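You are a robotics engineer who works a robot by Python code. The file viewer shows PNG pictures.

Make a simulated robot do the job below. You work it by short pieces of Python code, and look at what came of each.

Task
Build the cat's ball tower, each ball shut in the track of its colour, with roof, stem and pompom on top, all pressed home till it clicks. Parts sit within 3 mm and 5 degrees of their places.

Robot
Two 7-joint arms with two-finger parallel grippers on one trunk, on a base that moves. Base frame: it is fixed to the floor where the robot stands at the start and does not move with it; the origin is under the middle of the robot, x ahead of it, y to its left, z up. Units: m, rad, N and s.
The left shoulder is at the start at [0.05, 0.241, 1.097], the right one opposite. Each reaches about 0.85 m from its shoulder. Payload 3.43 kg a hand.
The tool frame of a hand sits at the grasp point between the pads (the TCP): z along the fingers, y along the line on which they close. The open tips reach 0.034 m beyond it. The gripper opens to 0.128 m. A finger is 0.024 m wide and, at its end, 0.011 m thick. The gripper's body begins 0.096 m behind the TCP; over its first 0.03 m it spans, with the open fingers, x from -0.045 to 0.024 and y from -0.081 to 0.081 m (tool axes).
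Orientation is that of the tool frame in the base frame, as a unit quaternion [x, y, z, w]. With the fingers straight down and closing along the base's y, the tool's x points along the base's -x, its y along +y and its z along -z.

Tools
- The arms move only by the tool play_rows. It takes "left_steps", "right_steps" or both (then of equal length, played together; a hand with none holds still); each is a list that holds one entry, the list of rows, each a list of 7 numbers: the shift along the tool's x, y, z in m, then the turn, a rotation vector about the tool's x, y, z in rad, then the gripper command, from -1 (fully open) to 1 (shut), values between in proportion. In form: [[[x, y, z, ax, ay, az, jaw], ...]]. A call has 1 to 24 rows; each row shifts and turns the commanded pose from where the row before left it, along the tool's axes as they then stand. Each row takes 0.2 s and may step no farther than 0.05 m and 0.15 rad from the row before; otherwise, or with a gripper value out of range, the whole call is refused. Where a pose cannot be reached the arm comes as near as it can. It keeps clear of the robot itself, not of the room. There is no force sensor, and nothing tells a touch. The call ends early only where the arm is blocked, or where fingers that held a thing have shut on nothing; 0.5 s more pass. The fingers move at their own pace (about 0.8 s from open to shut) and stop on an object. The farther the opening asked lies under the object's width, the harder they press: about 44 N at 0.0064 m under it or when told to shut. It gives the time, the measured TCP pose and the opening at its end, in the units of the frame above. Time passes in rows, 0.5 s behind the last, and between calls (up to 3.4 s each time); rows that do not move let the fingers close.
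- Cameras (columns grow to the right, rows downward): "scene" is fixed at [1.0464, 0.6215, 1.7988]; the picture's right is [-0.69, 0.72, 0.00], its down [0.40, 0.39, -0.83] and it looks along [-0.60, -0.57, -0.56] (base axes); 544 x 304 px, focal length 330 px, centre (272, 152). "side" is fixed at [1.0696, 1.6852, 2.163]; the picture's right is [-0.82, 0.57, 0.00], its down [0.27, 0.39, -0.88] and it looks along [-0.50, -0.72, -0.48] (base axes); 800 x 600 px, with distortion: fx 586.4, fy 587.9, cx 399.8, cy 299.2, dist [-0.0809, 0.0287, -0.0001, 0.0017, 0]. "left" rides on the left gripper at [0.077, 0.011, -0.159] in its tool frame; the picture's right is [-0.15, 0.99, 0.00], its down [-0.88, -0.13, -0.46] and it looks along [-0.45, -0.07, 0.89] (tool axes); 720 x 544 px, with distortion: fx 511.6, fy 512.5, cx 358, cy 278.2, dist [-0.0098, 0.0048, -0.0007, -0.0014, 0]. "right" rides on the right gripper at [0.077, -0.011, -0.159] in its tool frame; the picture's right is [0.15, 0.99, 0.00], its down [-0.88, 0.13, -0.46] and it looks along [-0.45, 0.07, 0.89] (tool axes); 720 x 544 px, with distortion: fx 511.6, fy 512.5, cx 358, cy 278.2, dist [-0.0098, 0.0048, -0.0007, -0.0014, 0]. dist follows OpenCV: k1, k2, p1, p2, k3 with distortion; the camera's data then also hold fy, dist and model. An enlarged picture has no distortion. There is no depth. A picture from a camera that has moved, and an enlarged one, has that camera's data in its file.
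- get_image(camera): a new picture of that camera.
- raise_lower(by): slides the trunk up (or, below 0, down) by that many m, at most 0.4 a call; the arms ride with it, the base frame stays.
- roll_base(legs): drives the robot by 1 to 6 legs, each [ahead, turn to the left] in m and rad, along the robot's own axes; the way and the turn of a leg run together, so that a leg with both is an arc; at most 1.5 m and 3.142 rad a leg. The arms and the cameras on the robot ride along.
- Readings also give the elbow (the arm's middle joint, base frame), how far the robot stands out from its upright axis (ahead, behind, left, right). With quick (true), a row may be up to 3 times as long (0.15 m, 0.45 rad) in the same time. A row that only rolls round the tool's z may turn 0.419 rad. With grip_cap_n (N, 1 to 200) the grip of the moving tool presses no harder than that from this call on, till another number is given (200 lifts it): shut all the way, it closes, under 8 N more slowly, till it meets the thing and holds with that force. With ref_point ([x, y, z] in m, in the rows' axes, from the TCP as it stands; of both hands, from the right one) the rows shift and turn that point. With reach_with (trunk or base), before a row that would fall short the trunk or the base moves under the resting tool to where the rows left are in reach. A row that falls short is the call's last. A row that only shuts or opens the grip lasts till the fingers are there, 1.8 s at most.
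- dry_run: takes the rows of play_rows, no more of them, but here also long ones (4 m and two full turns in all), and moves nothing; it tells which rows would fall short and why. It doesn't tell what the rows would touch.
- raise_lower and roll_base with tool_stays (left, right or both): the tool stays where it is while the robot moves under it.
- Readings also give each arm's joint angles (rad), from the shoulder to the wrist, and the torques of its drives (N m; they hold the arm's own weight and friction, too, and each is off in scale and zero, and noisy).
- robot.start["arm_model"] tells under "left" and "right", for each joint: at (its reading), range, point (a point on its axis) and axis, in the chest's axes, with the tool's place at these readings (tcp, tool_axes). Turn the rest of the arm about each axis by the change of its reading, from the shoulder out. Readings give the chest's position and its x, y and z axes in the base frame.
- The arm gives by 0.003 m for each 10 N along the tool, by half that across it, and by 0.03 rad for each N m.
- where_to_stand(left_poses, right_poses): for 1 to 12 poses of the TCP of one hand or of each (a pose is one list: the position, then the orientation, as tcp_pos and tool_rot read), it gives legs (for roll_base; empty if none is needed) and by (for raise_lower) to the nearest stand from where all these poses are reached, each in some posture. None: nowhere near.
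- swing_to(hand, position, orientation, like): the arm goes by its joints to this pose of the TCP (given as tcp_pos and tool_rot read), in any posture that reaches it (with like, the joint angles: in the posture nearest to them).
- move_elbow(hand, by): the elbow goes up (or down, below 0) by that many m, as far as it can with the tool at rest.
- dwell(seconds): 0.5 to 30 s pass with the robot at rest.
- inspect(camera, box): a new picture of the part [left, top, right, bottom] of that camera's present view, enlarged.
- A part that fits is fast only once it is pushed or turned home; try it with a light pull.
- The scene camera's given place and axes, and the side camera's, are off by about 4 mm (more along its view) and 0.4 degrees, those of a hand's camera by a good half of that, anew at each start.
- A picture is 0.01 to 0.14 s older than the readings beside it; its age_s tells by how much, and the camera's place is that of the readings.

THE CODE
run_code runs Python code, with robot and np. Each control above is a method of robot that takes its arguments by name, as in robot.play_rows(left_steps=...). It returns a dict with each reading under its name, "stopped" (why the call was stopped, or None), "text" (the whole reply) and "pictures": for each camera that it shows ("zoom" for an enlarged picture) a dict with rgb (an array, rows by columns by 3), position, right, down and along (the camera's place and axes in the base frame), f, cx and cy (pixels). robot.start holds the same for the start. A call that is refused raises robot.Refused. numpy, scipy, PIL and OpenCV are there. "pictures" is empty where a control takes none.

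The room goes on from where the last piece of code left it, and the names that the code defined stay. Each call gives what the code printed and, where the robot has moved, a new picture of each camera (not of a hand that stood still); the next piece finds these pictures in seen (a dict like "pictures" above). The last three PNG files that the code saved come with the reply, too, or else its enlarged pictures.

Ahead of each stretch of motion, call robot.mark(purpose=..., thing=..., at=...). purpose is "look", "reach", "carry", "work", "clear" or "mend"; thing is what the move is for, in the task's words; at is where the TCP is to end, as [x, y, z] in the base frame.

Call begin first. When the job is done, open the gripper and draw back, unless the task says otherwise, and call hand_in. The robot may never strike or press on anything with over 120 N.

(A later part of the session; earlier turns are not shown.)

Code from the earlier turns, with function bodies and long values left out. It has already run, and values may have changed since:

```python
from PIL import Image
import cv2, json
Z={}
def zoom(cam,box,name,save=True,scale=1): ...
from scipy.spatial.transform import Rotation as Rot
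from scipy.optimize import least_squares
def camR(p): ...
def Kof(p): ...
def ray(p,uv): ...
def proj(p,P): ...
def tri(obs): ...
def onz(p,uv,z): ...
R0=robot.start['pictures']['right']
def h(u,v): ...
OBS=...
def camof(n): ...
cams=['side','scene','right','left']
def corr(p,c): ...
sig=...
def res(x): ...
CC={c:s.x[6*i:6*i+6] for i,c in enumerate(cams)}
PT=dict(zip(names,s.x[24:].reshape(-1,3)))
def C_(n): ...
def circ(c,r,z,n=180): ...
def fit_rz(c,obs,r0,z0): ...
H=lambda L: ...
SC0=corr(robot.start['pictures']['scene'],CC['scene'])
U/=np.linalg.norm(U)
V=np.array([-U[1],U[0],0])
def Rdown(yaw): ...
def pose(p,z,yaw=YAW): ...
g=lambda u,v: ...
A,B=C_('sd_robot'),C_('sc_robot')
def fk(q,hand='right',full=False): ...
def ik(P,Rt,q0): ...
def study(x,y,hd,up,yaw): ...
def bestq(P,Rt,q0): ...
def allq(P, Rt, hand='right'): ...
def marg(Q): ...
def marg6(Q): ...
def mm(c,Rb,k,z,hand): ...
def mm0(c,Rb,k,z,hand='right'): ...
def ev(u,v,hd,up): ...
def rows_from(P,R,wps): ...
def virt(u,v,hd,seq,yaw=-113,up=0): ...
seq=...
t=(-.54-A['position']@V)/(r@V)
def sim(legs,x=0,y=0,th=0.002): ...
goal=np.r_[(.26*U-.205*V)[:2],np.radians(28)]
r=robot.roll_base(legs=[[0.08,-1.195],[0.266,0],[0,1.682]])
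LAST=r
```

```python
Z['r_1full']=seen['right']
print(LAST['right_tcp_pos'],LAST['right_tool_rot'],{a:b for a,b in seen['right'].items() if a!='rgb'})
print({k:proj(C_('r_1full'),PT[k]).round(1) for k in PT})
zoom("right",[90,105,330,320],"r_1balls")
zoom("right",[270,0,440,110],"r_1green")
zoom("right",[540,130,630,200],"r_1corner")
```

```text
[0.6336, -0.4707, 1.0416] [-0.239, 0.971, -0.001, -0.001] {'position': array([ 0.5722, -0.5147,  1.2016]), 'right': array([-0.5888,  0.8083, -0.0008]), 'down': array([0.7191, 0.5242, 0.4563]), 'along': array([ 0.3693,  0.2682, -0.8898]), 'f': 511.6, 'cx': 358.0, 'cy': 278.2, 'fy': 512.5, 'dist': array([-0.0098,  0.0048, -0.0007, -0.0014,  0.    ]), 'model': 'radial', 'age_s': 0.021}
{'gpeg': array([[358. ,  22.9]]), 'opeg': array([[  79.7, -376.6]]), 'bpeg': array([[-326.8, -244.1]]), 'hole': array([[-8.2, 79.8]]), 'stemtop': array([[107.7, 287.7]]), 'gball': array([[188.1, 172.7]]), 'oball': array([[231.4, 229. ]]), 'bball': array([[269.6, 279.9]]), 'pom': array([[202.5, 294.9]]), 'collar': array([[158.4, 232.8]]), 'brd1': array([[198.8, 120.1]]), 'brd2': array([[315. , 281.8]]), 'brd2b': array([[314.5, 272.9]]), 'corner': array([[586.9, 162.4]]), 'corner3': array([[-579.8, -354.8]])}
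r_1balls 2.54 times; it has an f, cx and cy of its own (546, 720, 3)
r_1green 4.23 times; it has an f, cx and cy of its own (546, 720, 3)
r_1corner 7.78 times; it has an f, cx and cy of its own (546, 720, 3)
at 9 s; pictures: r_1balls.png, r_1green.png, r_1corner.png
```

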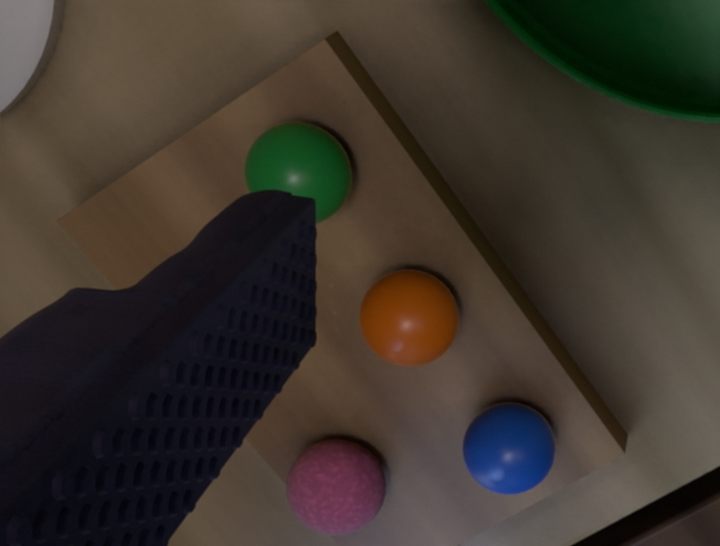

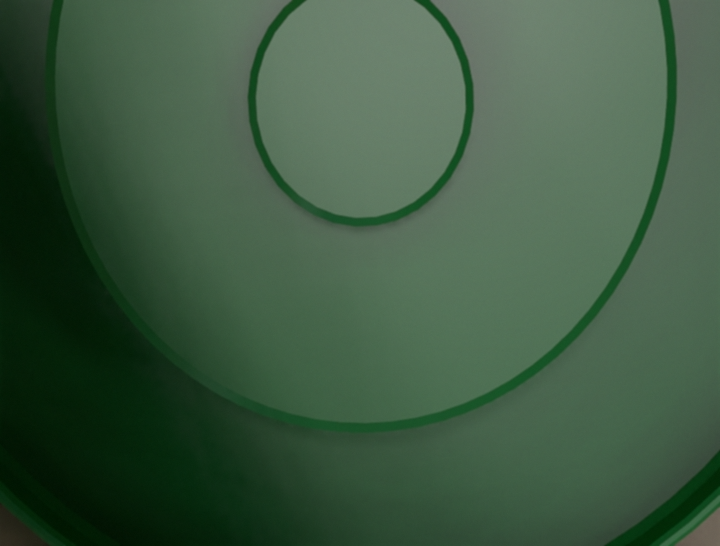

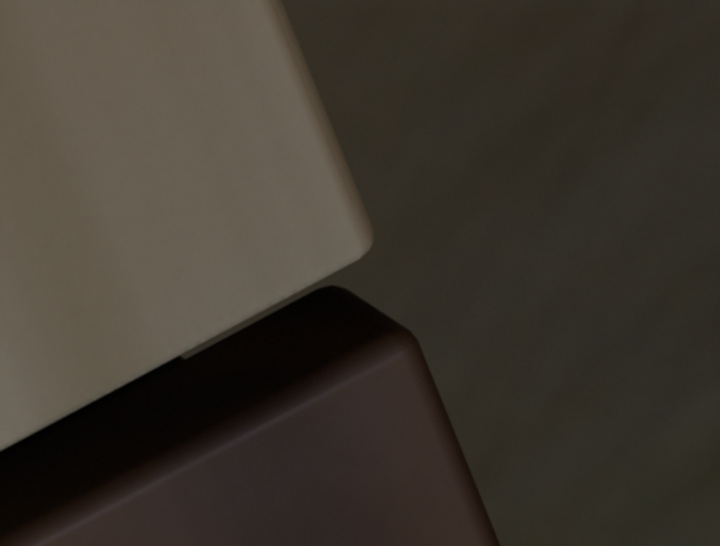

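```python
OBS['gpeg'].append(('r_1green',(361,104)))
OBS['gball'].append(('r_1balls',(299,174)));OBS['oball'].append(('r_1balls',(409.5,318)));OBS['bball'].append(('r_1balls',(509,448)));OBS['pom'].append(('r_1balls',(335.5,486)))
OBS['brd1'].append(('r_1balls',(325,39)));OBS['brd2'].append(('r_1balls',(624,452)));OBS['brd2b'].append(('r_1balls',(627,434)));OBS['corner'].append(('r_1corner',(369,247)))
def vkey(n): return tuple(np.round(Z[n]['position'],4)) if camof(n)=='right' else None
def base_cons(D):
    return [(D['gpeg'][2]-D['opeg'][2])/.0005,(D['gpeg'][2]-D['bpeg'][2])/.0005,(D['corner'][2]-D['corner3'][2])/.001,(D['corner'][2]-D['brd2b'][2])/.001,(D['gball'][2]-D['oball'][2])/.0003,(D['gball'][2]-D['bball'][2])/.0003,(D['brd1'][2]-D['brd2'][2])/.0003]+list((D['collar'][:2]-D['stemtop'][:2])/.002)
def BA(show=True):
    global CC,PT,VE
    names=list(OBS);vk=sorted({vkey(n) for k in OBS for n,_ in OBS[k]}-{None});nv=len(vk)
    X0=np.array([PT[k] if k in PT else tri([(C_(n),uv) for n,uv in OBS[k]])[0] for k in names])
    def res(x,lab=False):
        C={c:x[6*i:6*i+6] for i,c in enumerate(cams)};E=dict(zip(vk,x[24:24+6*nv].reshape(-1,6)));X=x[24+6*nv:].reshape(-1,3);r=[];cache={}
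        for k,P in zip(names,X):
            for n,uv in OBS[k]:
                if n not in cache: cache[n]=corr(Z[n],C[camof(n)]+E.get(vkey(n),0))
                e=(proj(cache[n],P)[0]-uv)/(6 if 'corner' in k else 1.5);r+=list(e)
                if lab and np.abs(e).max()>1.8: print('  big',k,n,e)
        for c in cams: r+=list(C[c]/sig[c])
        for v in vk: r+=list(E[v]/[.0005,.0005,.0005,.0015,.0015,.0015])
        return np.array(r+base_cons(dict(zip(names,X))))
    s=least_squares(res,np.r_[np.concatenate([CC[c] for c in cams]),np.zeros(6*nv),X0.ravel()],x_scale=0.01,max_nfev=8)
    res(s.x,True)
    CC={c:s.x[6*i:6*i+6] for i,c in enumerate(cams)};PT=dict(zip(names,s.x[24+6*nv:].reshape(-1,3)));VE=dict(zip(vk,s.x[24:24+6*nv].reshape(-1,6)))
    sd=np.sqrt(np.diag(np.linalg.inv(s.jac.T@s.jac)))
    print('cost',s.cost,'right',CC['right'],sd[12:18])
    if show:
        for k,c in zip(PT,sd[24+6*nv:].reshape(-1,3)): print(k,PT[k],c)
        for v in vk: print(np.array(v),VE[v])
BA()
def jaw(w): return float(np.clip(1-2*w/0.128,-1,1))
CMD={'P':np.array(LAST['right_tcp_pos']),'R':Rot.from_quat(LAST['right_tool_rot']),'j':-1.}
def plan(wps,R1=None,j1=None,vmax=.045,blend=.04,jspan=(0,.7),rspan=(0,1),n=None,acc=.02):
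    pts=[CMD['P']]+[np.array(p,float) for p in wps];path=[pts[0]]
    for i in range(1,len(pts)-1):
        a,b,c=pts[i-1:i+2];la,lc=np.linalg.norm(a-b),np.linalg.norm(c-b)
        p0=b+(a-b)/la*min(blend,la*(.5 if i>1 else .8));p2=b+(c-b)/lc*min(blend,lc*(.5 if i<len(pts)-2 else .8))
        path+=[(1-t)**2*p0+2*t*(1-t)*b+t*t*p2 for t in np.linspace(0,1,15)]
    path=np.array(path+[pts[-1]]);sl=np.r_[0,np.cumsum(np.linalg.norm(np.diff(path,axis=0),axis=1))];L=sl[-1]
    R0=CMD['R'];R1=R0 if R1 is None else R1;rv=(R0.inv()*R1).as_rotvec();j0=CMD['j'];j1=j0 if j1 is None else j1
    for N in range(n or 1,25):
        i=np.arange(N);w=np.minimum(1,np.minimum(i+.8,N-i-.4)*.45);f=np.cumsum(w)/w.sum()
        fr=np.clip((f-rspan[0])/(rspan[1]-rspan[0]),0,1)
        if L*w.max()/w.sum()<=vmax*w.max()+1e-9 and np.diff(np.r_[0,fr]).max()*np.linalg.norm(rv)<.148: break
    else: raise ValueError('too long')
    fj=np.clip((f-jspan[0])/(jspan[1]-jspan[0]),0,1)
    return [(np.array([np.interp(s*L,sl,path[:,k]) for k in range(3)]),R0*Rot.from_rotvec(rv*a),j0+(j1-j0)*b) for s,a,b in zip(f,fr,fj)]
LOG=[]
def play(seq,dry=True,**kw):
    global LAST
    rows=rows_from(CMD['P'],CMD['R'],seq)
    if dry:
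        d=robot.dry_run(right_steps=[rows])['text']
        if 'every row is in reach' not in d: raise RuntimeError(d)
    r=robot.play_rows(right_steps=[rows],**kw);LAST=r
    CMD.update(P=seq[-1][0],R=seq[-1][1],j=seq[-1][2])
    eP=np.array(r['right_tcp_pos'])-CMD['P'];eR=(Rot.from_quat(r['right_tool_rot'])*CMD['R'].inv()).as_rotvec()
    LOG.append((dict(CMD),{k:v for k,v in r.items() if k!='pictures'}))
    print(len(rows),'rows t',r['t'],'stopped',r['stopped'],'tcp',r['right_tcp_pos'],'err uvz mm',(np.array([eP@U,eP@V,eP[2]])*1000).round(1),'rot uvz',np.array([eR@U,eR@V,eR[2]]).round(3),'w',r['right_grip_width'],'chest',r['chest position'])
    print('   q',r['right_joint angles'],'tq',r['right_joint torques'])
    if r['stopped']: print(r['text'])
    return r
def grip(j,**kw): return play([(CMD['P'],CMD['R'],j)],dry=False,**kw)
RW=Rdown(-113)
def at(p,z): return np.array([p[0],p[1],z])
```

```text
cost 4.648145159998011 right [ 0.0003 -0.0001  0.0002  0.0002  0.0002  0.0006] [0.0014 0.0014 0.0024 0.0026 0.0025 0.0025]
gpeg [ 0.5766 -0.5129  0.7949] [0.0017 0.0018 0.0027]
opeg [ 0.5095 -0.7472  0.7949] [0.0022 0.0031 0.0027]
bpeg [ 0.7007 -0.9153  0.7949] [0.0023 0.0035 0.0027]
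hole [ 0.7803 -0.7227  0.7709] [0.0023 0.0093 0.0062]
stemtop [ 0.8251 -0.5588  0.871 ] [0.002  0.0059 0.0044]
gball [ 0.754  -0.5622  0.7741] [0.0018 0.0021 0.0027]
oball [ 0.7773 -0.5069  0.7741] [0.0018 0.002  0.0027]
bball [ 0.8008 -0.4518  0.7742] [0.0018 0.002  0.0027]
pom [ 0.8526 -0.4958  0.7742] [0.0019 0.0021 0.0027]
collar [ 0.8254 -0.5588  0.7635] [0.002  0.0059 0.0047]
brd1 [ 0.7148 -0.5781  0.7586] [0.0018 0.0021 0.0027]
brd2 [ 0.7846 -0.4129  0.7587] [0.0018 0.0019 0.0027]
brd2b [ 0.7848 -0.4128  0.7433] [0.0018 0.002  0.0027]
corner [ 0.5445 -0.2785  0.743 ] [0.0016 0.0018 0.0027]
corner3 [ 0.7514 -1.0779  0.743 ] [0.0034 0.0069 0.0029]
[ 0.2584 -0.3923  1.2019] [-0.0001  0.0001 -0.0001 -0.0004 -0.0006 -0.0002]
[ 0.5722 -0.5147  1.2016] [ 0.0001 -0.0001  0.0001  0.0005  0.0006  0.0003]
at 9 s; pictures: none, as the robot has not moved
```

```python
robot.mark(purpose="reach", thing="orange ball", at=at(PT['oball'],.800).tolist())
r=play(plan([at(PT['oball'],.97),at(PT['oball'],.905)],R1=RW,j1=jaw(.056),blend=.06))
```

```text
19 rows t 13.2 stopped None tcp [0.7774, -0.5055, 0.9048] err uvz mm [-0.4  1.3 -0.2] rot uvz [-0.001 -0.002 -0.009] w 0.056 chest [0.1594, -0.2881, 1.0972]
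   q [-0.541, 2.224, 0.15, 1.548, -0.958, 1.164, -0.6] tq [8.79, 8.26, 5.24, -3.34, 0.04, 0.11, 0.0]
at 13 s; pictures: scene, right, side
```

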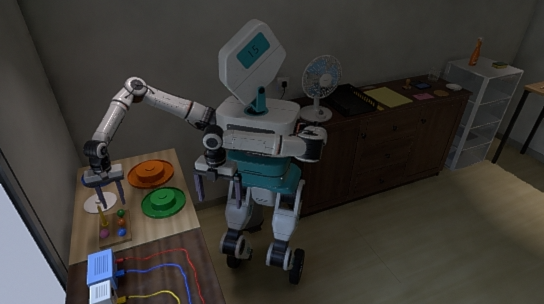

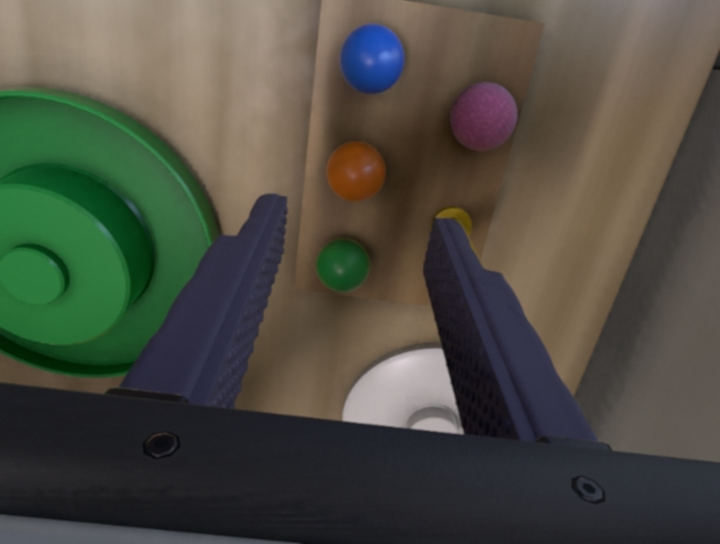

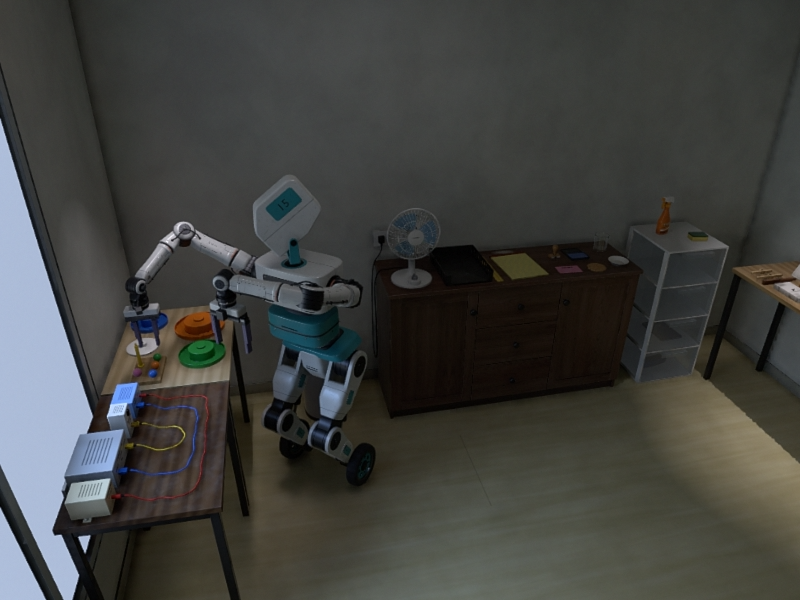

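```python
Z['r_2full']=seen['right'];POSE2=(np.array(LAST['right_tcp_pos']),Rot.from_quat(LAST['right_tool_rot']))
zoom("right",[230,10,550,310],"r_2balls")
zoom("right",[0,220,120,320],"r_2green")
zoom("side",[120,325,175,385],"sd_2")
for n in ('r_2balls','r_2green'): print({k:proj(C_(n),PT[k])[0].round(1) for k in ('gball','oball','bball','pom','brd1','collar','gpeg')})
tips=np.array([[sx*.012,sy*.028,.034] for sy in (-1,1) for sx in (1,-1)])
for n in ('r_2balls','sd_2'): print(proj(C_(n),POSE2[0]+POSE2[1].apply(tips)))
```

```text
r_2balls 1.82 times; it has an f, cx and cy of its own (546, 720, 3)
r_2green 5.46 times; it has an f, cx and cy of its own (546, 720, 3)
sd_2 9.81 times; it has an f, cx and cy of its own (602, 800, 3)
{'gball': array([279.5, 459.5]), 'oball': array([303.6, 290. ]), 'bball': array([333.8,  86.7]), 'pom': array([535.1, 191.9]), 'brd1': array([190.5, 503. ]), 'collar': array([476.5, 389.9]), 'gpeg': array([-287.7,  480.8])}
{'gball': array([1925.2,  230.1]), 'oball': array([1997.6, -279. ]), 'bball': array([2088.2, -889.7]), 'pom': array([2693. , -573.7]), 'brd1': array([1657.9,  360.9]), 'collar': array([2516.9,   21.3]), 'gpeg': array([221.3, 294.2])}
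[[184.1    330.0404]
 [174.2107 430.812 ]
 [437.6516 367.2098]
 [415.2149 464.3739]]
[[499.2406 215.8701]
 [508.7655 184.1018]
 [353.5172 231.0369]
 [364.3601 199.0034]]
at 13 s; pictures: r_2balls.png, r_2green.png, sd_2.png
```

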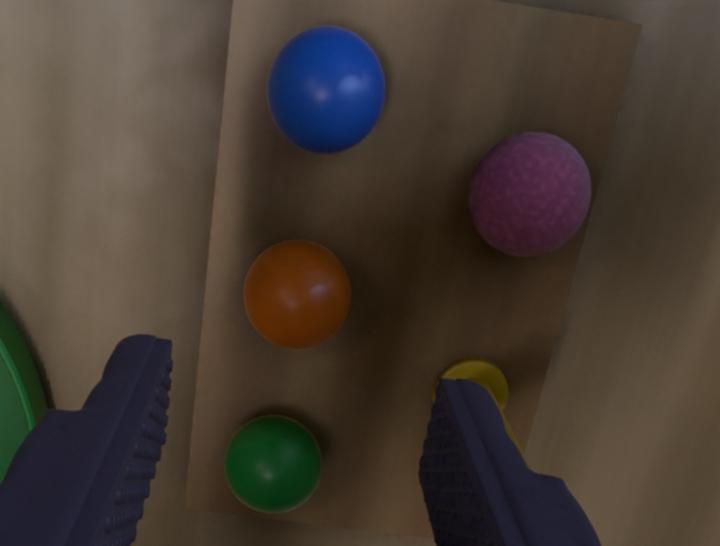

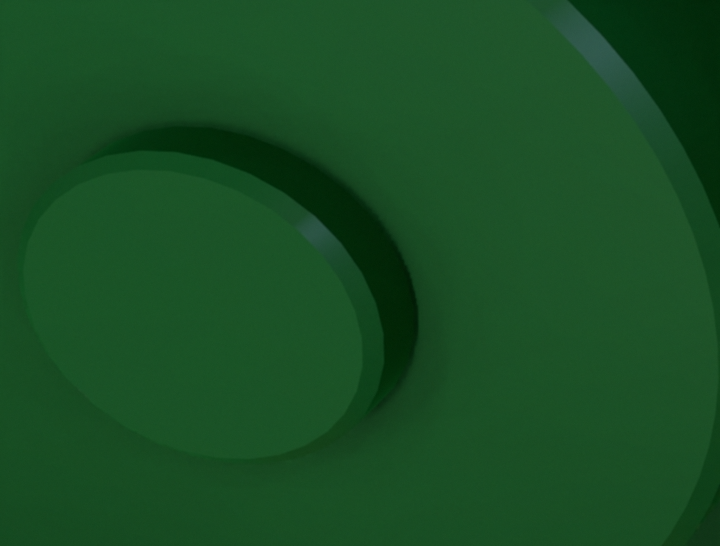

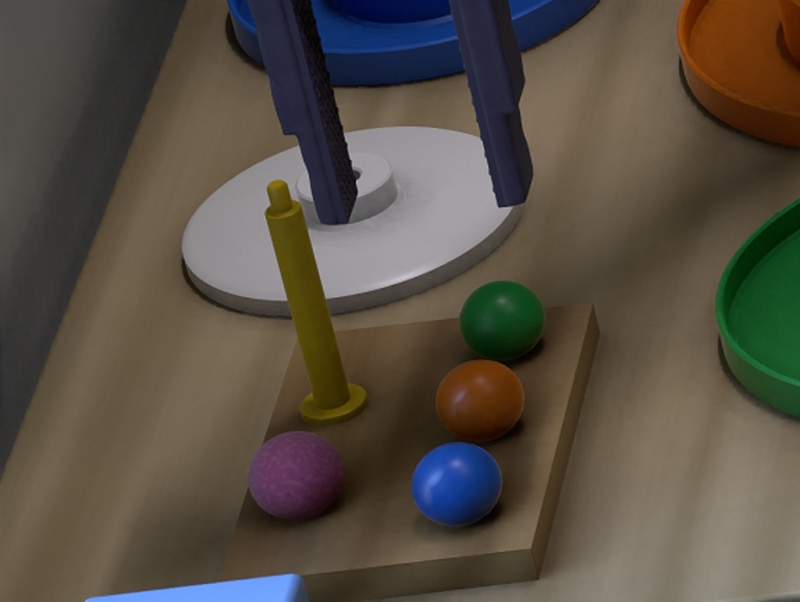

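```python
from scipy.ndimage import map_coordinates, gaussian_filter
def edges(p,uv,nrm,win,blur=1.0):
    im=gaussian_filter(np.sqrt(p['rgb'].astype(float)),(blur,blur,0));s=np.arange(-win,win+.01,.25)
    X=uv[:,None,:]+s[None,:,None]*nrm[:,None,:];Hh,Ww=im.shape[:2]
    ok=((X[...,0]>2)&(X[...,0]<Ww-4)&(X[...,1]>2)&(X[...,1]<Hh-3)).all(1)
    v=np.stack([map_coordinates(im[...,c],[X[...,1],X[...,0]],order=1,mode='nearest') for c in range(3)],-1)
    gmag=np.linalg.norm(gaussian_filter(v,(0,2,0),order=(0,1,0)),axis=-1);k=gmag.argmax(1);i=np.arange(len(uv))
    ok&=(k>2)&(k<len(s)-3)
    return X[i,k],gmag[i,k],ok
def sph(p,c,r,n=120):
    d=c-p['position'];L=np.linalg.norm(d);d=d/L;a=np.cross(d,p['down']);a/=np.linalg.norm(a);b=np.cross(d,a);t=np.linspace(0,2*np.pi,n,endpoint=False)
    return c-d*r*r/L+r*np.sqrt(1-r*r/L/L)*(np.cos(t)[:,None]*a+np.sin(t)[:,None]*b)
def normals(uv):
    t=np.roll(uv,-1,0)-np.roll(uv,1,0);t/=np.linalg.norm(t,axis=1)[:,None];return np.c_[t[:,1],-t[:,0]]
DRAW={}
def fitcurve(n,fn,x0,wins=(12,6,3),sel=None,p=None,prior=None):
    p=p or C_(n);x=np.array(x0,float)
    for win in wins:
        uv=proj(p,fn(x));nr=normals(uv);e,gm,ok=edges(p,uv,nr,win)
        if sel is not None: ok&=sel(uv)
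        ok&=gm>0.3*np.median(gm[ok])
        f=lambda y:np.r_[((proj(p,fn(y))-e)*nr).sum(1)[ok],[] if prior is None else (y-x0)/prior]
        s=least_squares(f,x,x_scale=.001,loss='cauchy',f_scale=max(.7,win/4));x=s.x
    r=s.fun[:ok.sum()];inl=np.abs(r)<1.5
    DRAW.setdefault(n,[]).append((proj(p,fn(x)),e[ok][inl]))
    return x,int(inl.sum()),float(r[inl].std().round(2))
def fitball(n,c,r=.017,**kw):
    p=C_(n);x,k,e=fitcurve(n,lambda x:sph(p,x,r),c,**kw);return x,proj(p,x)[0],k,e
def fitcirc(n,c,r,**kw):
    p=C_(n);x,k,e=fitcurve(n,lambda x:circ(x,x[2],c[2]),[c[0],c[1],r],**kw);return x,proj(p,[x[0],x[1],c[2]])[0],k,e
def show(n,curves=(),gain=1.0,scale=1.5):
    im=(255*np.clip(Z[n]['rgb']/255.*gain,0,1)**.75).astype(np.uint8);im=cv2.resize(im,None,fx=scale,fy=scale,interpolation=cv2.INTER_CUBIC)
    T=lambda q:tuple(int(round(((a+.5)*scale-.5)*16)) for a in np.clip(q,-5000,5000))
    for uv,e in DRAW.pop(n,[]):
        for q in uv: cv2.circle(im,T(q),14,(255,0,0),-1,cv2.LINE_AA,4)
        for q in e: cv2.circle(im,T(q),14,(255,255,0),-1,cv2.LINE_AA,4)
    for c in curves:
        for q in proj(C_(n),c): cv2.circle(im,T(q),14,(0,255,255),-1,cv2.LINE_AA,4)
    Image.fromarray(im).save(n+'_o.png')
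def setobs(k,n,uv): OBS[k]=[o for o in OBS.get(k,[]) if o[0]!=n]+[(n,tuple(uv))]
for n in ('r_1balls','r_2balls','sd_small','sc_small'):
    for k in ('gball','oball','bball','pom'):
        x,uv,c,e=fitball(n,PT[k],.018 if k=='pom' else .017,wins=(12,6,3) if n=='r_2balls' else (4,3,2));print(n,k,x,uv,c,e);setobs(k,n,uv)
setobs('gpeg','r_2green',(194.5,314));setobs('brd1','r_2balls',(186,508))
BA()
show('r_2balls');DRAW.clear()
```

```text
r_1balls gball [ 0.7563 -0.5632  0.7695] [298.8293 173.4238] 94 0.53
r_1balls oball [ 0.7801 -0.5071  0.7694] [409.3939 317.6991] 120 0.55
r_1balls bball [ 0.8031 -0.4513  0.7708] [509.1354 447.6262] 120 0.54
r_1balls pom [ 0.8545 -0.4956  0.7731] [336.0763 486.9645] 120 0.4
r_2balls gball [ 0.7492 -0.5692  0.7608] [272.5964 463.5002] 106 0.42
r_2balls oball [ 0.7746 -0.5096  0.7677] [297.595  294.7543] 107 0.49
r_2balls bball [ 0.7985 -0.4525  0.7706] [326.4371  90.7653] 120 0.33
r_2balls pom [ 0.8504 -0.4961  0.7747] [528.5843 195.039 ] 117 0.29
sd_small gball [ 0.7512 -0.5823  0.7615] [483.2521 241.7073] 120 0.55
sd_small oball [ 0.7754 -0.5212  0.7652] [459.604  328.4161] 120 0.65
sd_small bball [ 0.8005 -0.454   0.7729] [434.2931 419.2562] 120 0.51
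sd_small pom [ 0.8522 -0.5011  0.771 ] [259.6056 409.4071] 120 0.22
sc_small gball [ 0.7476 -0.5879  0.7515] [326.4969 116.484 ] 120 0.56
sc_small oball [ 0.7721 -0.5298  0.753 ] [329.4781 164.3611] 120 0.55
sc_small bball [ 0.7971 -0.4684  0.7583] [332.8651 214.8794] 120 0.48
sc_small pom [ 0.852  -0.4996  0.7707] [244.8499 221.0598] 120 0.24
cost 6.554549362230158 right [ 0.0008 -0.0006 -0.0006  0.      0.0003  0.0019] [0.0009 0.0011 0.0021 0.0023 0.0022 0.0022]
gpeg [ 0.5753 -0.5126  0.7969] [0.0006 0.0006 0.0023]
opeg [ 0.5086 -0.7462  0.7969] [0.0012 0.0022 0.0024]
bpeg [ 0.6999 -0.9135  0.7969] [0.0012 0.0022 0.0024]
hole [ 0.779  -0.7225  0.7719] [0.0015 0.009  0.006 ]
stemtop [ 0.8238 -0.5589  0.8718] [0.0011 0.0056 0.0042]
gball [ 0.7525 -0.5621  0.775 ] [0.0007 0.0007 0.0024]
oball [ 0.776  -0.5069  0.775 ] [0.0007 0.0007 0.0024]
bball [ 0.7995 -0.4516  0.7751] [0.0007 0.0007 0.0024]
pom [ 0.8514 -0.4954  0.7754] [0.0008 0.0008 0.0025]
collar [ 0.824  -0.5588  0.7643] [0.0011 0.0056 0.0045]
brd1 [ 0.7135 -0.578   0.7597] [0.0007 0.0008 0.0024]
brd2 [ 0.7832 -0.4128  0.7597] [0.0008 0.0009 0.0024]
brd2b [ 0.7834 -0.4127  0.7444] [0.0008 0.0009 0.0024]
corner [ 0.5436 -0.2784  0.7442] [0.001  0.0011 0.0024]
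corner3 [ 0.7503 -1.0775  0.7442] [0.0026 0.0061 0.0026]
[ 0.2584 -0.3923  1.2019] [-0.0002  0.0002 -0.0001 -0.001  -0.0011 -0.0004]
[ 0.5722 -0.5147  1.2016] [ 0.0003 -0.0001 -0.0001  0.0005  0.0008  0.0002]
[ 0.7965 -0.4304  1.0655] [ 0.     -0.0002  0.0002  0.0006  0.0004  0.0006]
at 13 s; pictures: r_2balls_o.png
```

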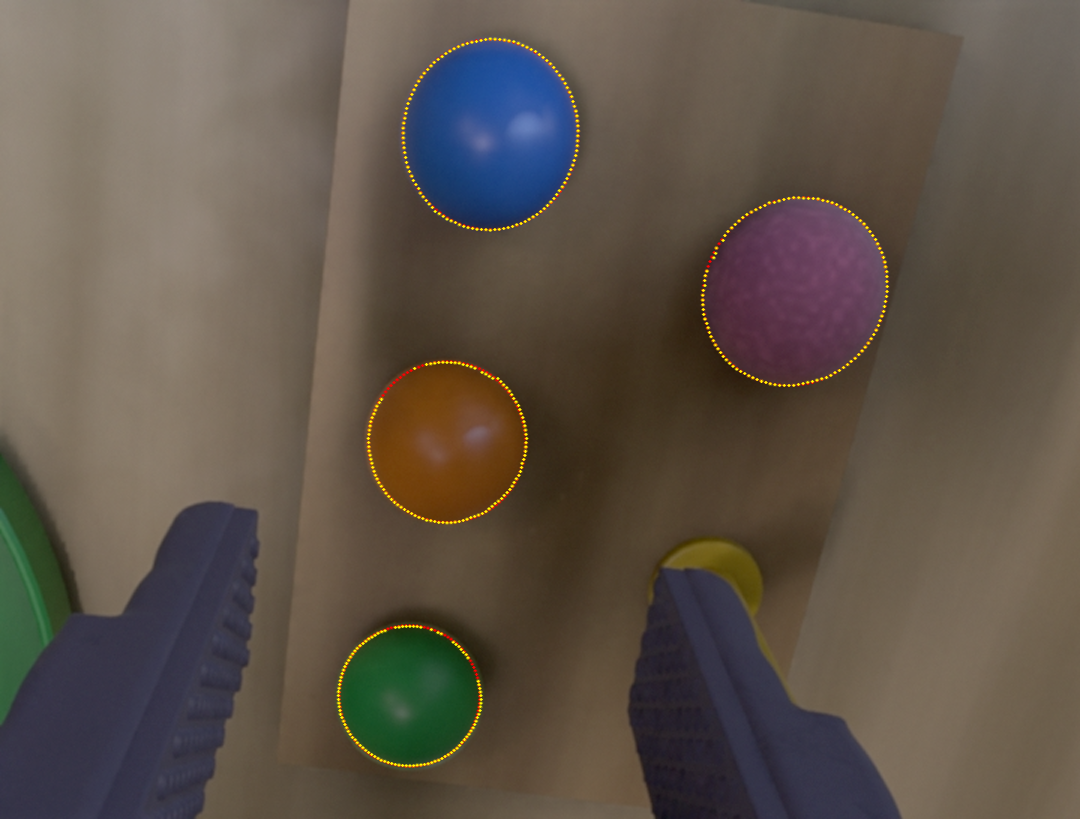

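```python
tgt=at(PT['oball'],.7985)-.001*V
r=play(plan([tgt],vmax=.03))
r=grip(1.0,grip_cap_n=16)
zoom("side",[120,325,175,385],"sd_3")
```

```text
6 rows t 14.7 stopped None tcp [0.778, -0.5073, 0.7996] err uvz mm [2.  1.4 1.1] rot uvz [-0.    -0.    -0.004] w 0.056 chest [0.1595, -0.2881, 1.0972]
   q [-0.82, 2.206, 0.182, 1.538, -1.009, 0.92, -0.579] tq [10.71, 6.3, 4.12, -2.41, -0.11, -0.08, 0.03]
1 rows t 17.1 stopped None tcp [0.778, -0.5073, 0.7998] err uvz mm [2.  1.4 1.3] rot uvz [ 0.001 -0.003 -0.004] w 0.0325 chest [0.1594, -0.2881, 1.0972]
   q [-0.819, 2.206, 0.18, 1.539, -1.009, 0.918, -0.578] tq [10.14, 6.86, 4.39, -2.58, -0.01, 0.05, 0.03]
sd_3 9.81 times; it has an f, cx and cy of its own (602, 800, 3)
at 17 s; pictures: scene, right, side, sd_3.png
```

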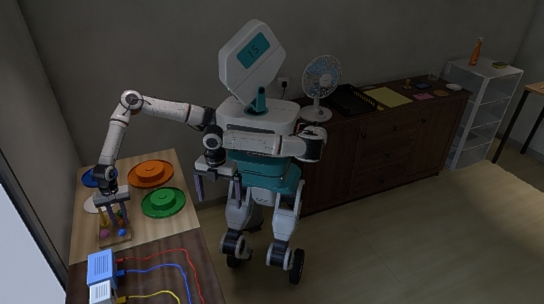

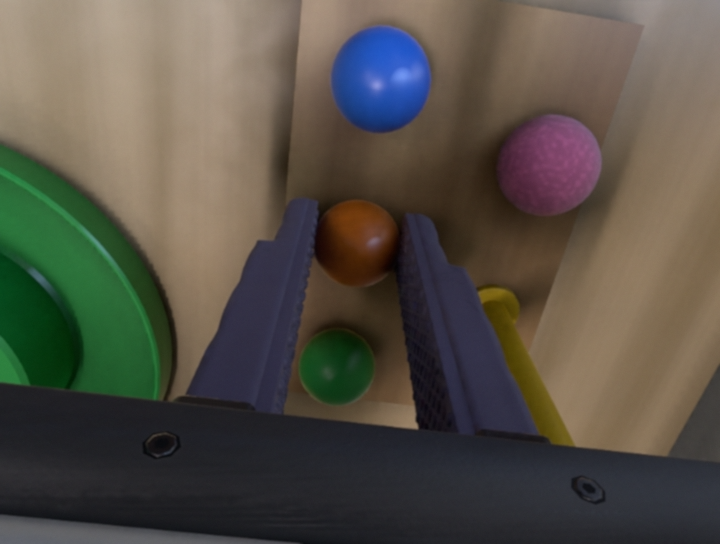

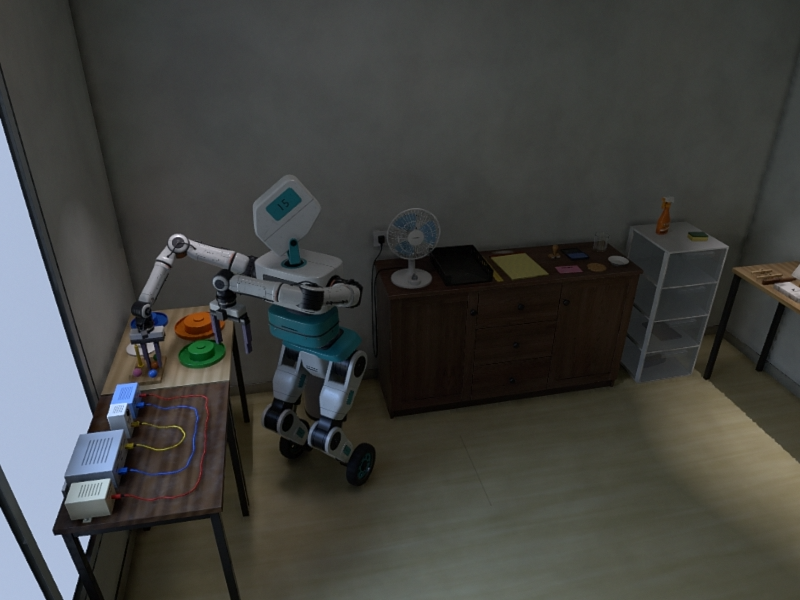

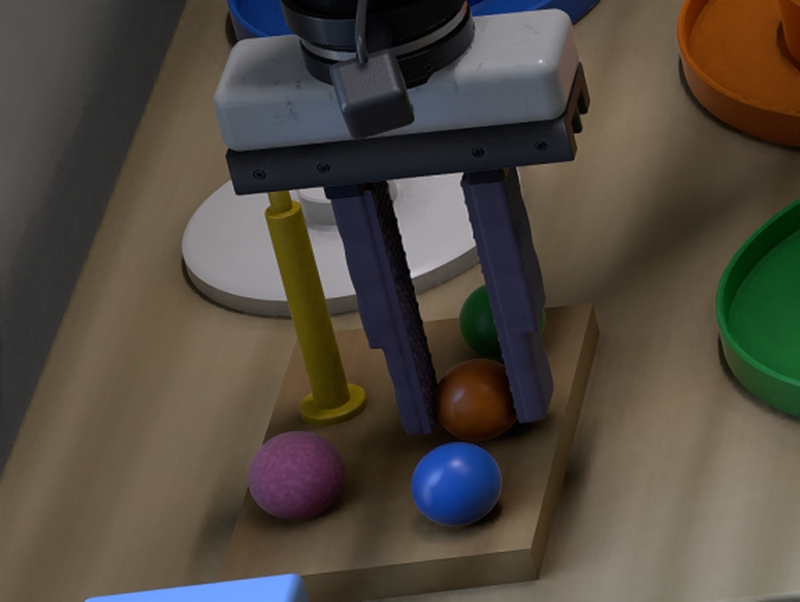

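```python
Z['r_3full']=seen['right']
# tool pose from the camera's data (finer than the rounded quaternion)
_R=[Rot.from_quat(q).as_matrix().T@camR(p) for q,p in [(robot.start['right_tool_rot'],R0),([-0.239,0.971,-0.001,-0.001],Z['r_1full']),(POSE2[1].as_quat(),Z['r_2full']),(LAST['right_tool_rot'],Z['r_3full'])]]
RTC=Rot.from_matrix(_R).mean().as_matrix()
_t=[(camR(p)@RTC.T).T@(p['position']-P) for P,p in [(robot.start['right_tcp_pos'],R0),([0.6336,-0.4707,1.0416],Z['r_1full']),(POSE2[0],Z['r_2full']),(LAST['right_tcp_pos'],Z['r_3full'])]]
print(np.array(_t));TTC=np.mean(_t,0)
def toolof(n):
    R=camR(Z[n])@RTC.T;return Z[n]['position']-R@TTC,R
def intool(n,X): P,R=toolof(n);return R.T@(X-P)
zoom("right",[230,10,650,420],"r_3balls",save=False)
RAD={'gball':.0164,'oball':.0167,'bball':.0168,'pom':.018}
for k in ('gball','oball','bball','pom'):
    x,uv,c,e=fitball('r_3balls',PT[k],RAD[k],wins=(8,5,3));print(k,x,uv,c,e,proj(C_('r_3balls'),PT[k]))
    if k!='oball': setobs(k,'r_3balls',uv)
    else: print('in tool',intool('r_3balls',x))
show('r_3balls')
zoom("right",[440,260,560,350],"r_3collar")
BA()
```

```text
[[ 0.0773 -0.0092 -0.1596]
 [ 0.0749 -0.0107 -0.1599]
 [ 0.0765 -0.0124 -0.1607]
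 [ 0.0767 -0.0124 -0.16  ]]
r_3balls 1.33 times; it has an f, cx and cy of its own (546, 720, 3)
gball [ 0.753  -0.5641  0.7736] [221.3024 473.157 ] 94 0.34 [[218.0899 471.5515]]
oball [ 0.7775 -0.5069  0.7777] [248.0011 310.1848] 103 0.65 [[242.8844 307.7965]]
in tool [-0.0002  0.0006  0.022 ]
bball [ 0.8004 -0.4524  0.7757] [279.6397  94.9169] 120 0.35 [[275.0741  92.4292]]
pom [ 0.8526 -0.4965  0.7751] [501.5863 207.8234] 119 0.25 [[497.2658 205.3843]]
r_3collar 5.97 times; it has an f, cx and cy of its own (546, 720, 3)
cost 7.5401416324988695 right [ 0.0004 -0.0008 -0.0007 -0.0005  0.0006  0.0019] [0.0008 0.0011 0.002  0.0022 0.0021 0.0022]
gpeg [ 0.5755 -0.5129  0.797 ] [0.0005 0.0005 0.0023]
opeg [ 0.5087 -0.7466  0.797 ] [0.0012 0.0021 0.0023]
bpeg [ 0.7    -0.9141  0.797 ] [0.0012 0.0021 0.0023]
hole [ 0.7792 -0.7229  0.7721] [0.0015 0.009  0.006 ]
stemtop [ 0.824  -0.5591  0.8721] [0.001  0.0056 0.0042]
gball [ 0.7527 -0.5624  0.7752] [0.0006 0.0007 0.0023]
oball [ 0.7762 -0.5072  0.7752] [0.0006 0.0007 0.0023]
bball [ 0.7997 -0.4519  0.7753] [0.0006 0.0006 0.0023]
pom [ 0.8516 -0.4957  0.7757] [0.0007 0.0008 0.0024]
collar [ 0.8242 -0.5591  0.7645] [0.001  0.0056 0.0045]
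brd1 [ 0.7137 -0.5783  0.7599] [0.0006 0.0007 0.0024]
brd2 [ 0.7834 -0.4131  0.7599] [0.0007 0.0008 0.0024]
brd2b [ 0.7836 -0.413   0.7446] [0.0007 0.0009 0.0023]
corner [ 0.5438 -0.2786  0.7443] [0.0009 0.0011 0.0024]
corner3 [ 0.7504 -1.0781  0.7443] [0.0026 0.0061 0.0026]
[ 0.2584 -0.3923  1.2019] [-0.0002  0.0002 -0.0001 -0.0011 -0.001  -0.0004]
[ 0.5722 -0.5147  1.2016] [ 0.0002 -0.0001 -0.0002  0.0005  0.0006  0.0003]
[ 0.7965 -0.4319  0.9598] [-0.0003 -0.0002  0.      0.0003 -0.0006 -0.0002]
[ 0.7965 -0.4304  1.0655] [ 0.0003 -0.0001  0.0003  0.0002  0.0011  0.0008]
at 17 s; pictures: r_3balls_o.png, r_3collar.png
```

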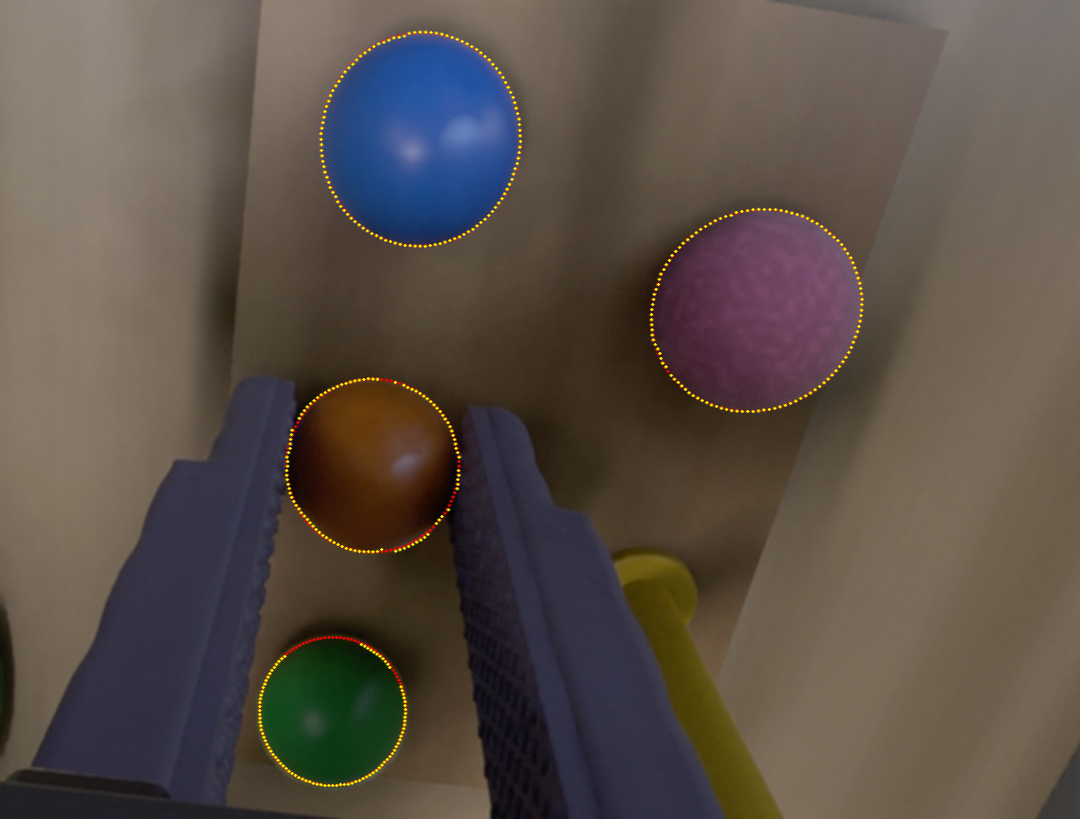

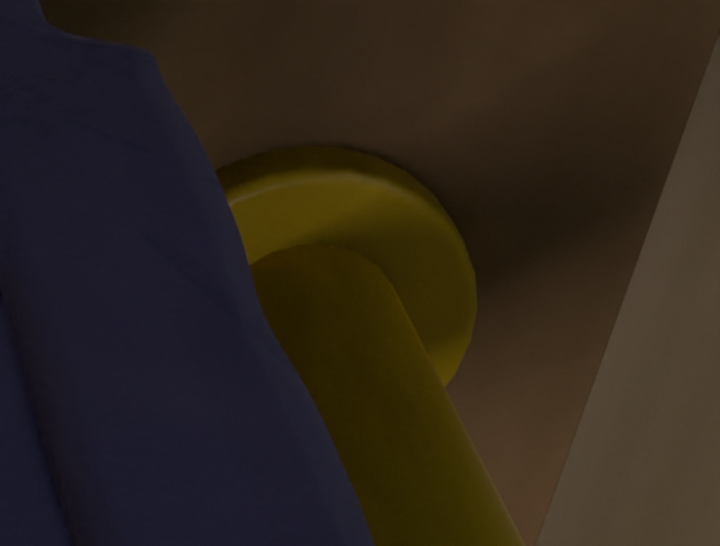

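```python
TTC=np.array([.0767,-.0111,-.1594])
uvz=lambda e:(np.array([e@U,e@V,e[2]])*1000).round(1)
print(list(LAST['pictures']),uvz(toolof('r_2full')[0]-LOG[0][0]['P']),uvz(toolof('r_3full')[0]-CMD['P']))
def snap(n):
    Z[n]=robot.get_image(camera='right')['pictures']['right'];P,R=toolof(n)
    print(n,'tcp by camera',P,'err uvz',uvz(P-CMD['P']),'rot mrad',uvz((Rot.from_matrix(R)*CMD['R'].inv()).as_rotvec()));return P,R
spot=PT['opeg']+.0905*V
robot.mark(purpose="carry", thing="orange ball", at=at(spot,.794).tolist())
r=play(plan([at(CMD['P'],.875),at(spot,.865)],blend=.045))
snap('r_4full')
```

```text
[] [-1.7  1.1  1.1] [0.7 1.4 1.9]
10 rows t 19.6 stopped None tcp [0.5425, -0.6612, 0.8646] err uvz mm [-1.9  1.3 -0.4] rot uvz [ 0.002 -0.001 -0.004] w 0.0325 chest [0.1595, -0.2881, 1.0977]
   q [0.496, 2.457, -1.162, 2.281, -1.136, 0.81, -0.857] tq [-1.01, 8.82, 4.01, -2.52, 0.07, 0.05, -0.02]
r_4full tcp by camera [ 0.5407 -0.6592  0.8659] err uvz [-4.3  2.5  0.9] rot mrad [ 1.7 -1.9 -5.1]
at 20 s; pictures: scene, right, side
```

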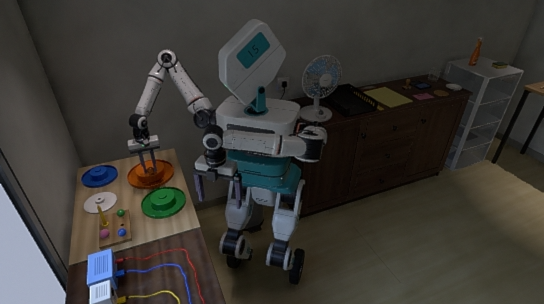

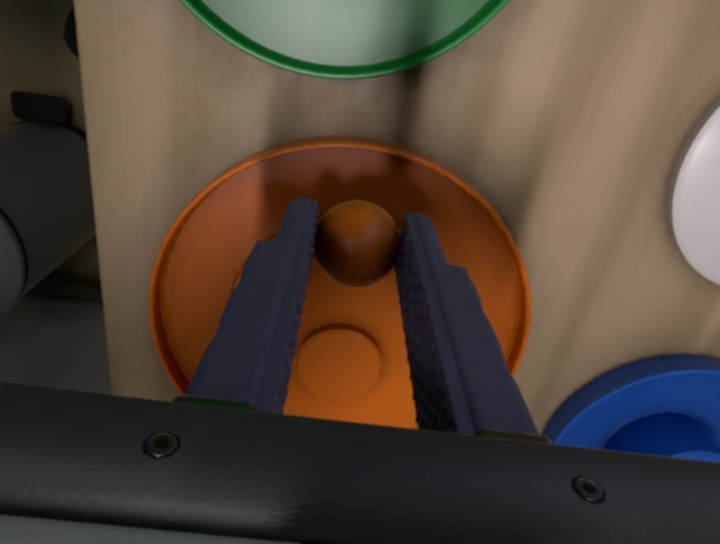

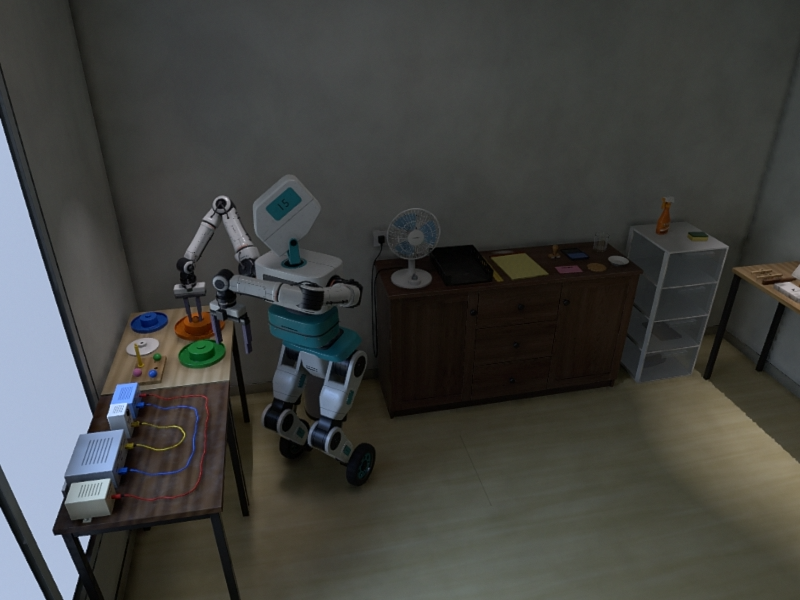

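```python
r=robot.get_image(camera='right');print(r['text'],[k for k in r]);print(r['pictures']['right']['position'],seen['right']['position'],Z['r_4full']['position'])
snap('r_4full')
zoom("right",[270,305,410,415],"r_4peg",save=False)
x,uv,c,e=fitcirc('r_4peg',PT['opeg'],.0225,wins=(15,6,3));print(x,uv,c,e)
show('r_4peg',[circ(PT['opeg'],.024,PT['opeg'][2]-.009,60)])
print(fitcirc('r_4full',PT['opeg']-[0,0,.033],.115,wins=(4,3,2)))
print(fitcirc('r_4full',PT['gpeg']-[0,0,.033],.100,wins=(3,3,2)))
show('r_4full')
zoom("side",[168,285,233,345],"sd_4")
```

```text
taken ['stopped', 'text', 'taken', 'pictures']
[ 0.5605 -0.5845  1.0254] [ 0.5605 -0.5845  1.0254] [ 0.5605 -0.5845  1.0254]
r_4full tcp by camera [ 0.5407 -0.6592  0.8659] err uvz [-4.3  2.5  0.9] rot mrad [ 1.7 -1.9 -5.1]
r_4peg 4.97 times; it has an f, cx and cy of its own (546, 720, 3)
[ 0.5078 -0.7468  0.0238] [354.424  301.4818] 145 0.64
(array([ 0.5091, -0.746 ,  0.113 ]), array([342.2363, 331.1878]), 115, 0.73)
(array([ 0.5759, -0.5098,  0.1015]), array([ 343.4591, -201.0782]), 45, 0.49)
sd_4 9.91 times; it has an f, cx and cy of its own (602, 800, 3)
at 20 s; pictures: r_4peg_o.png, r_4full_o.png, sd_4.png
```

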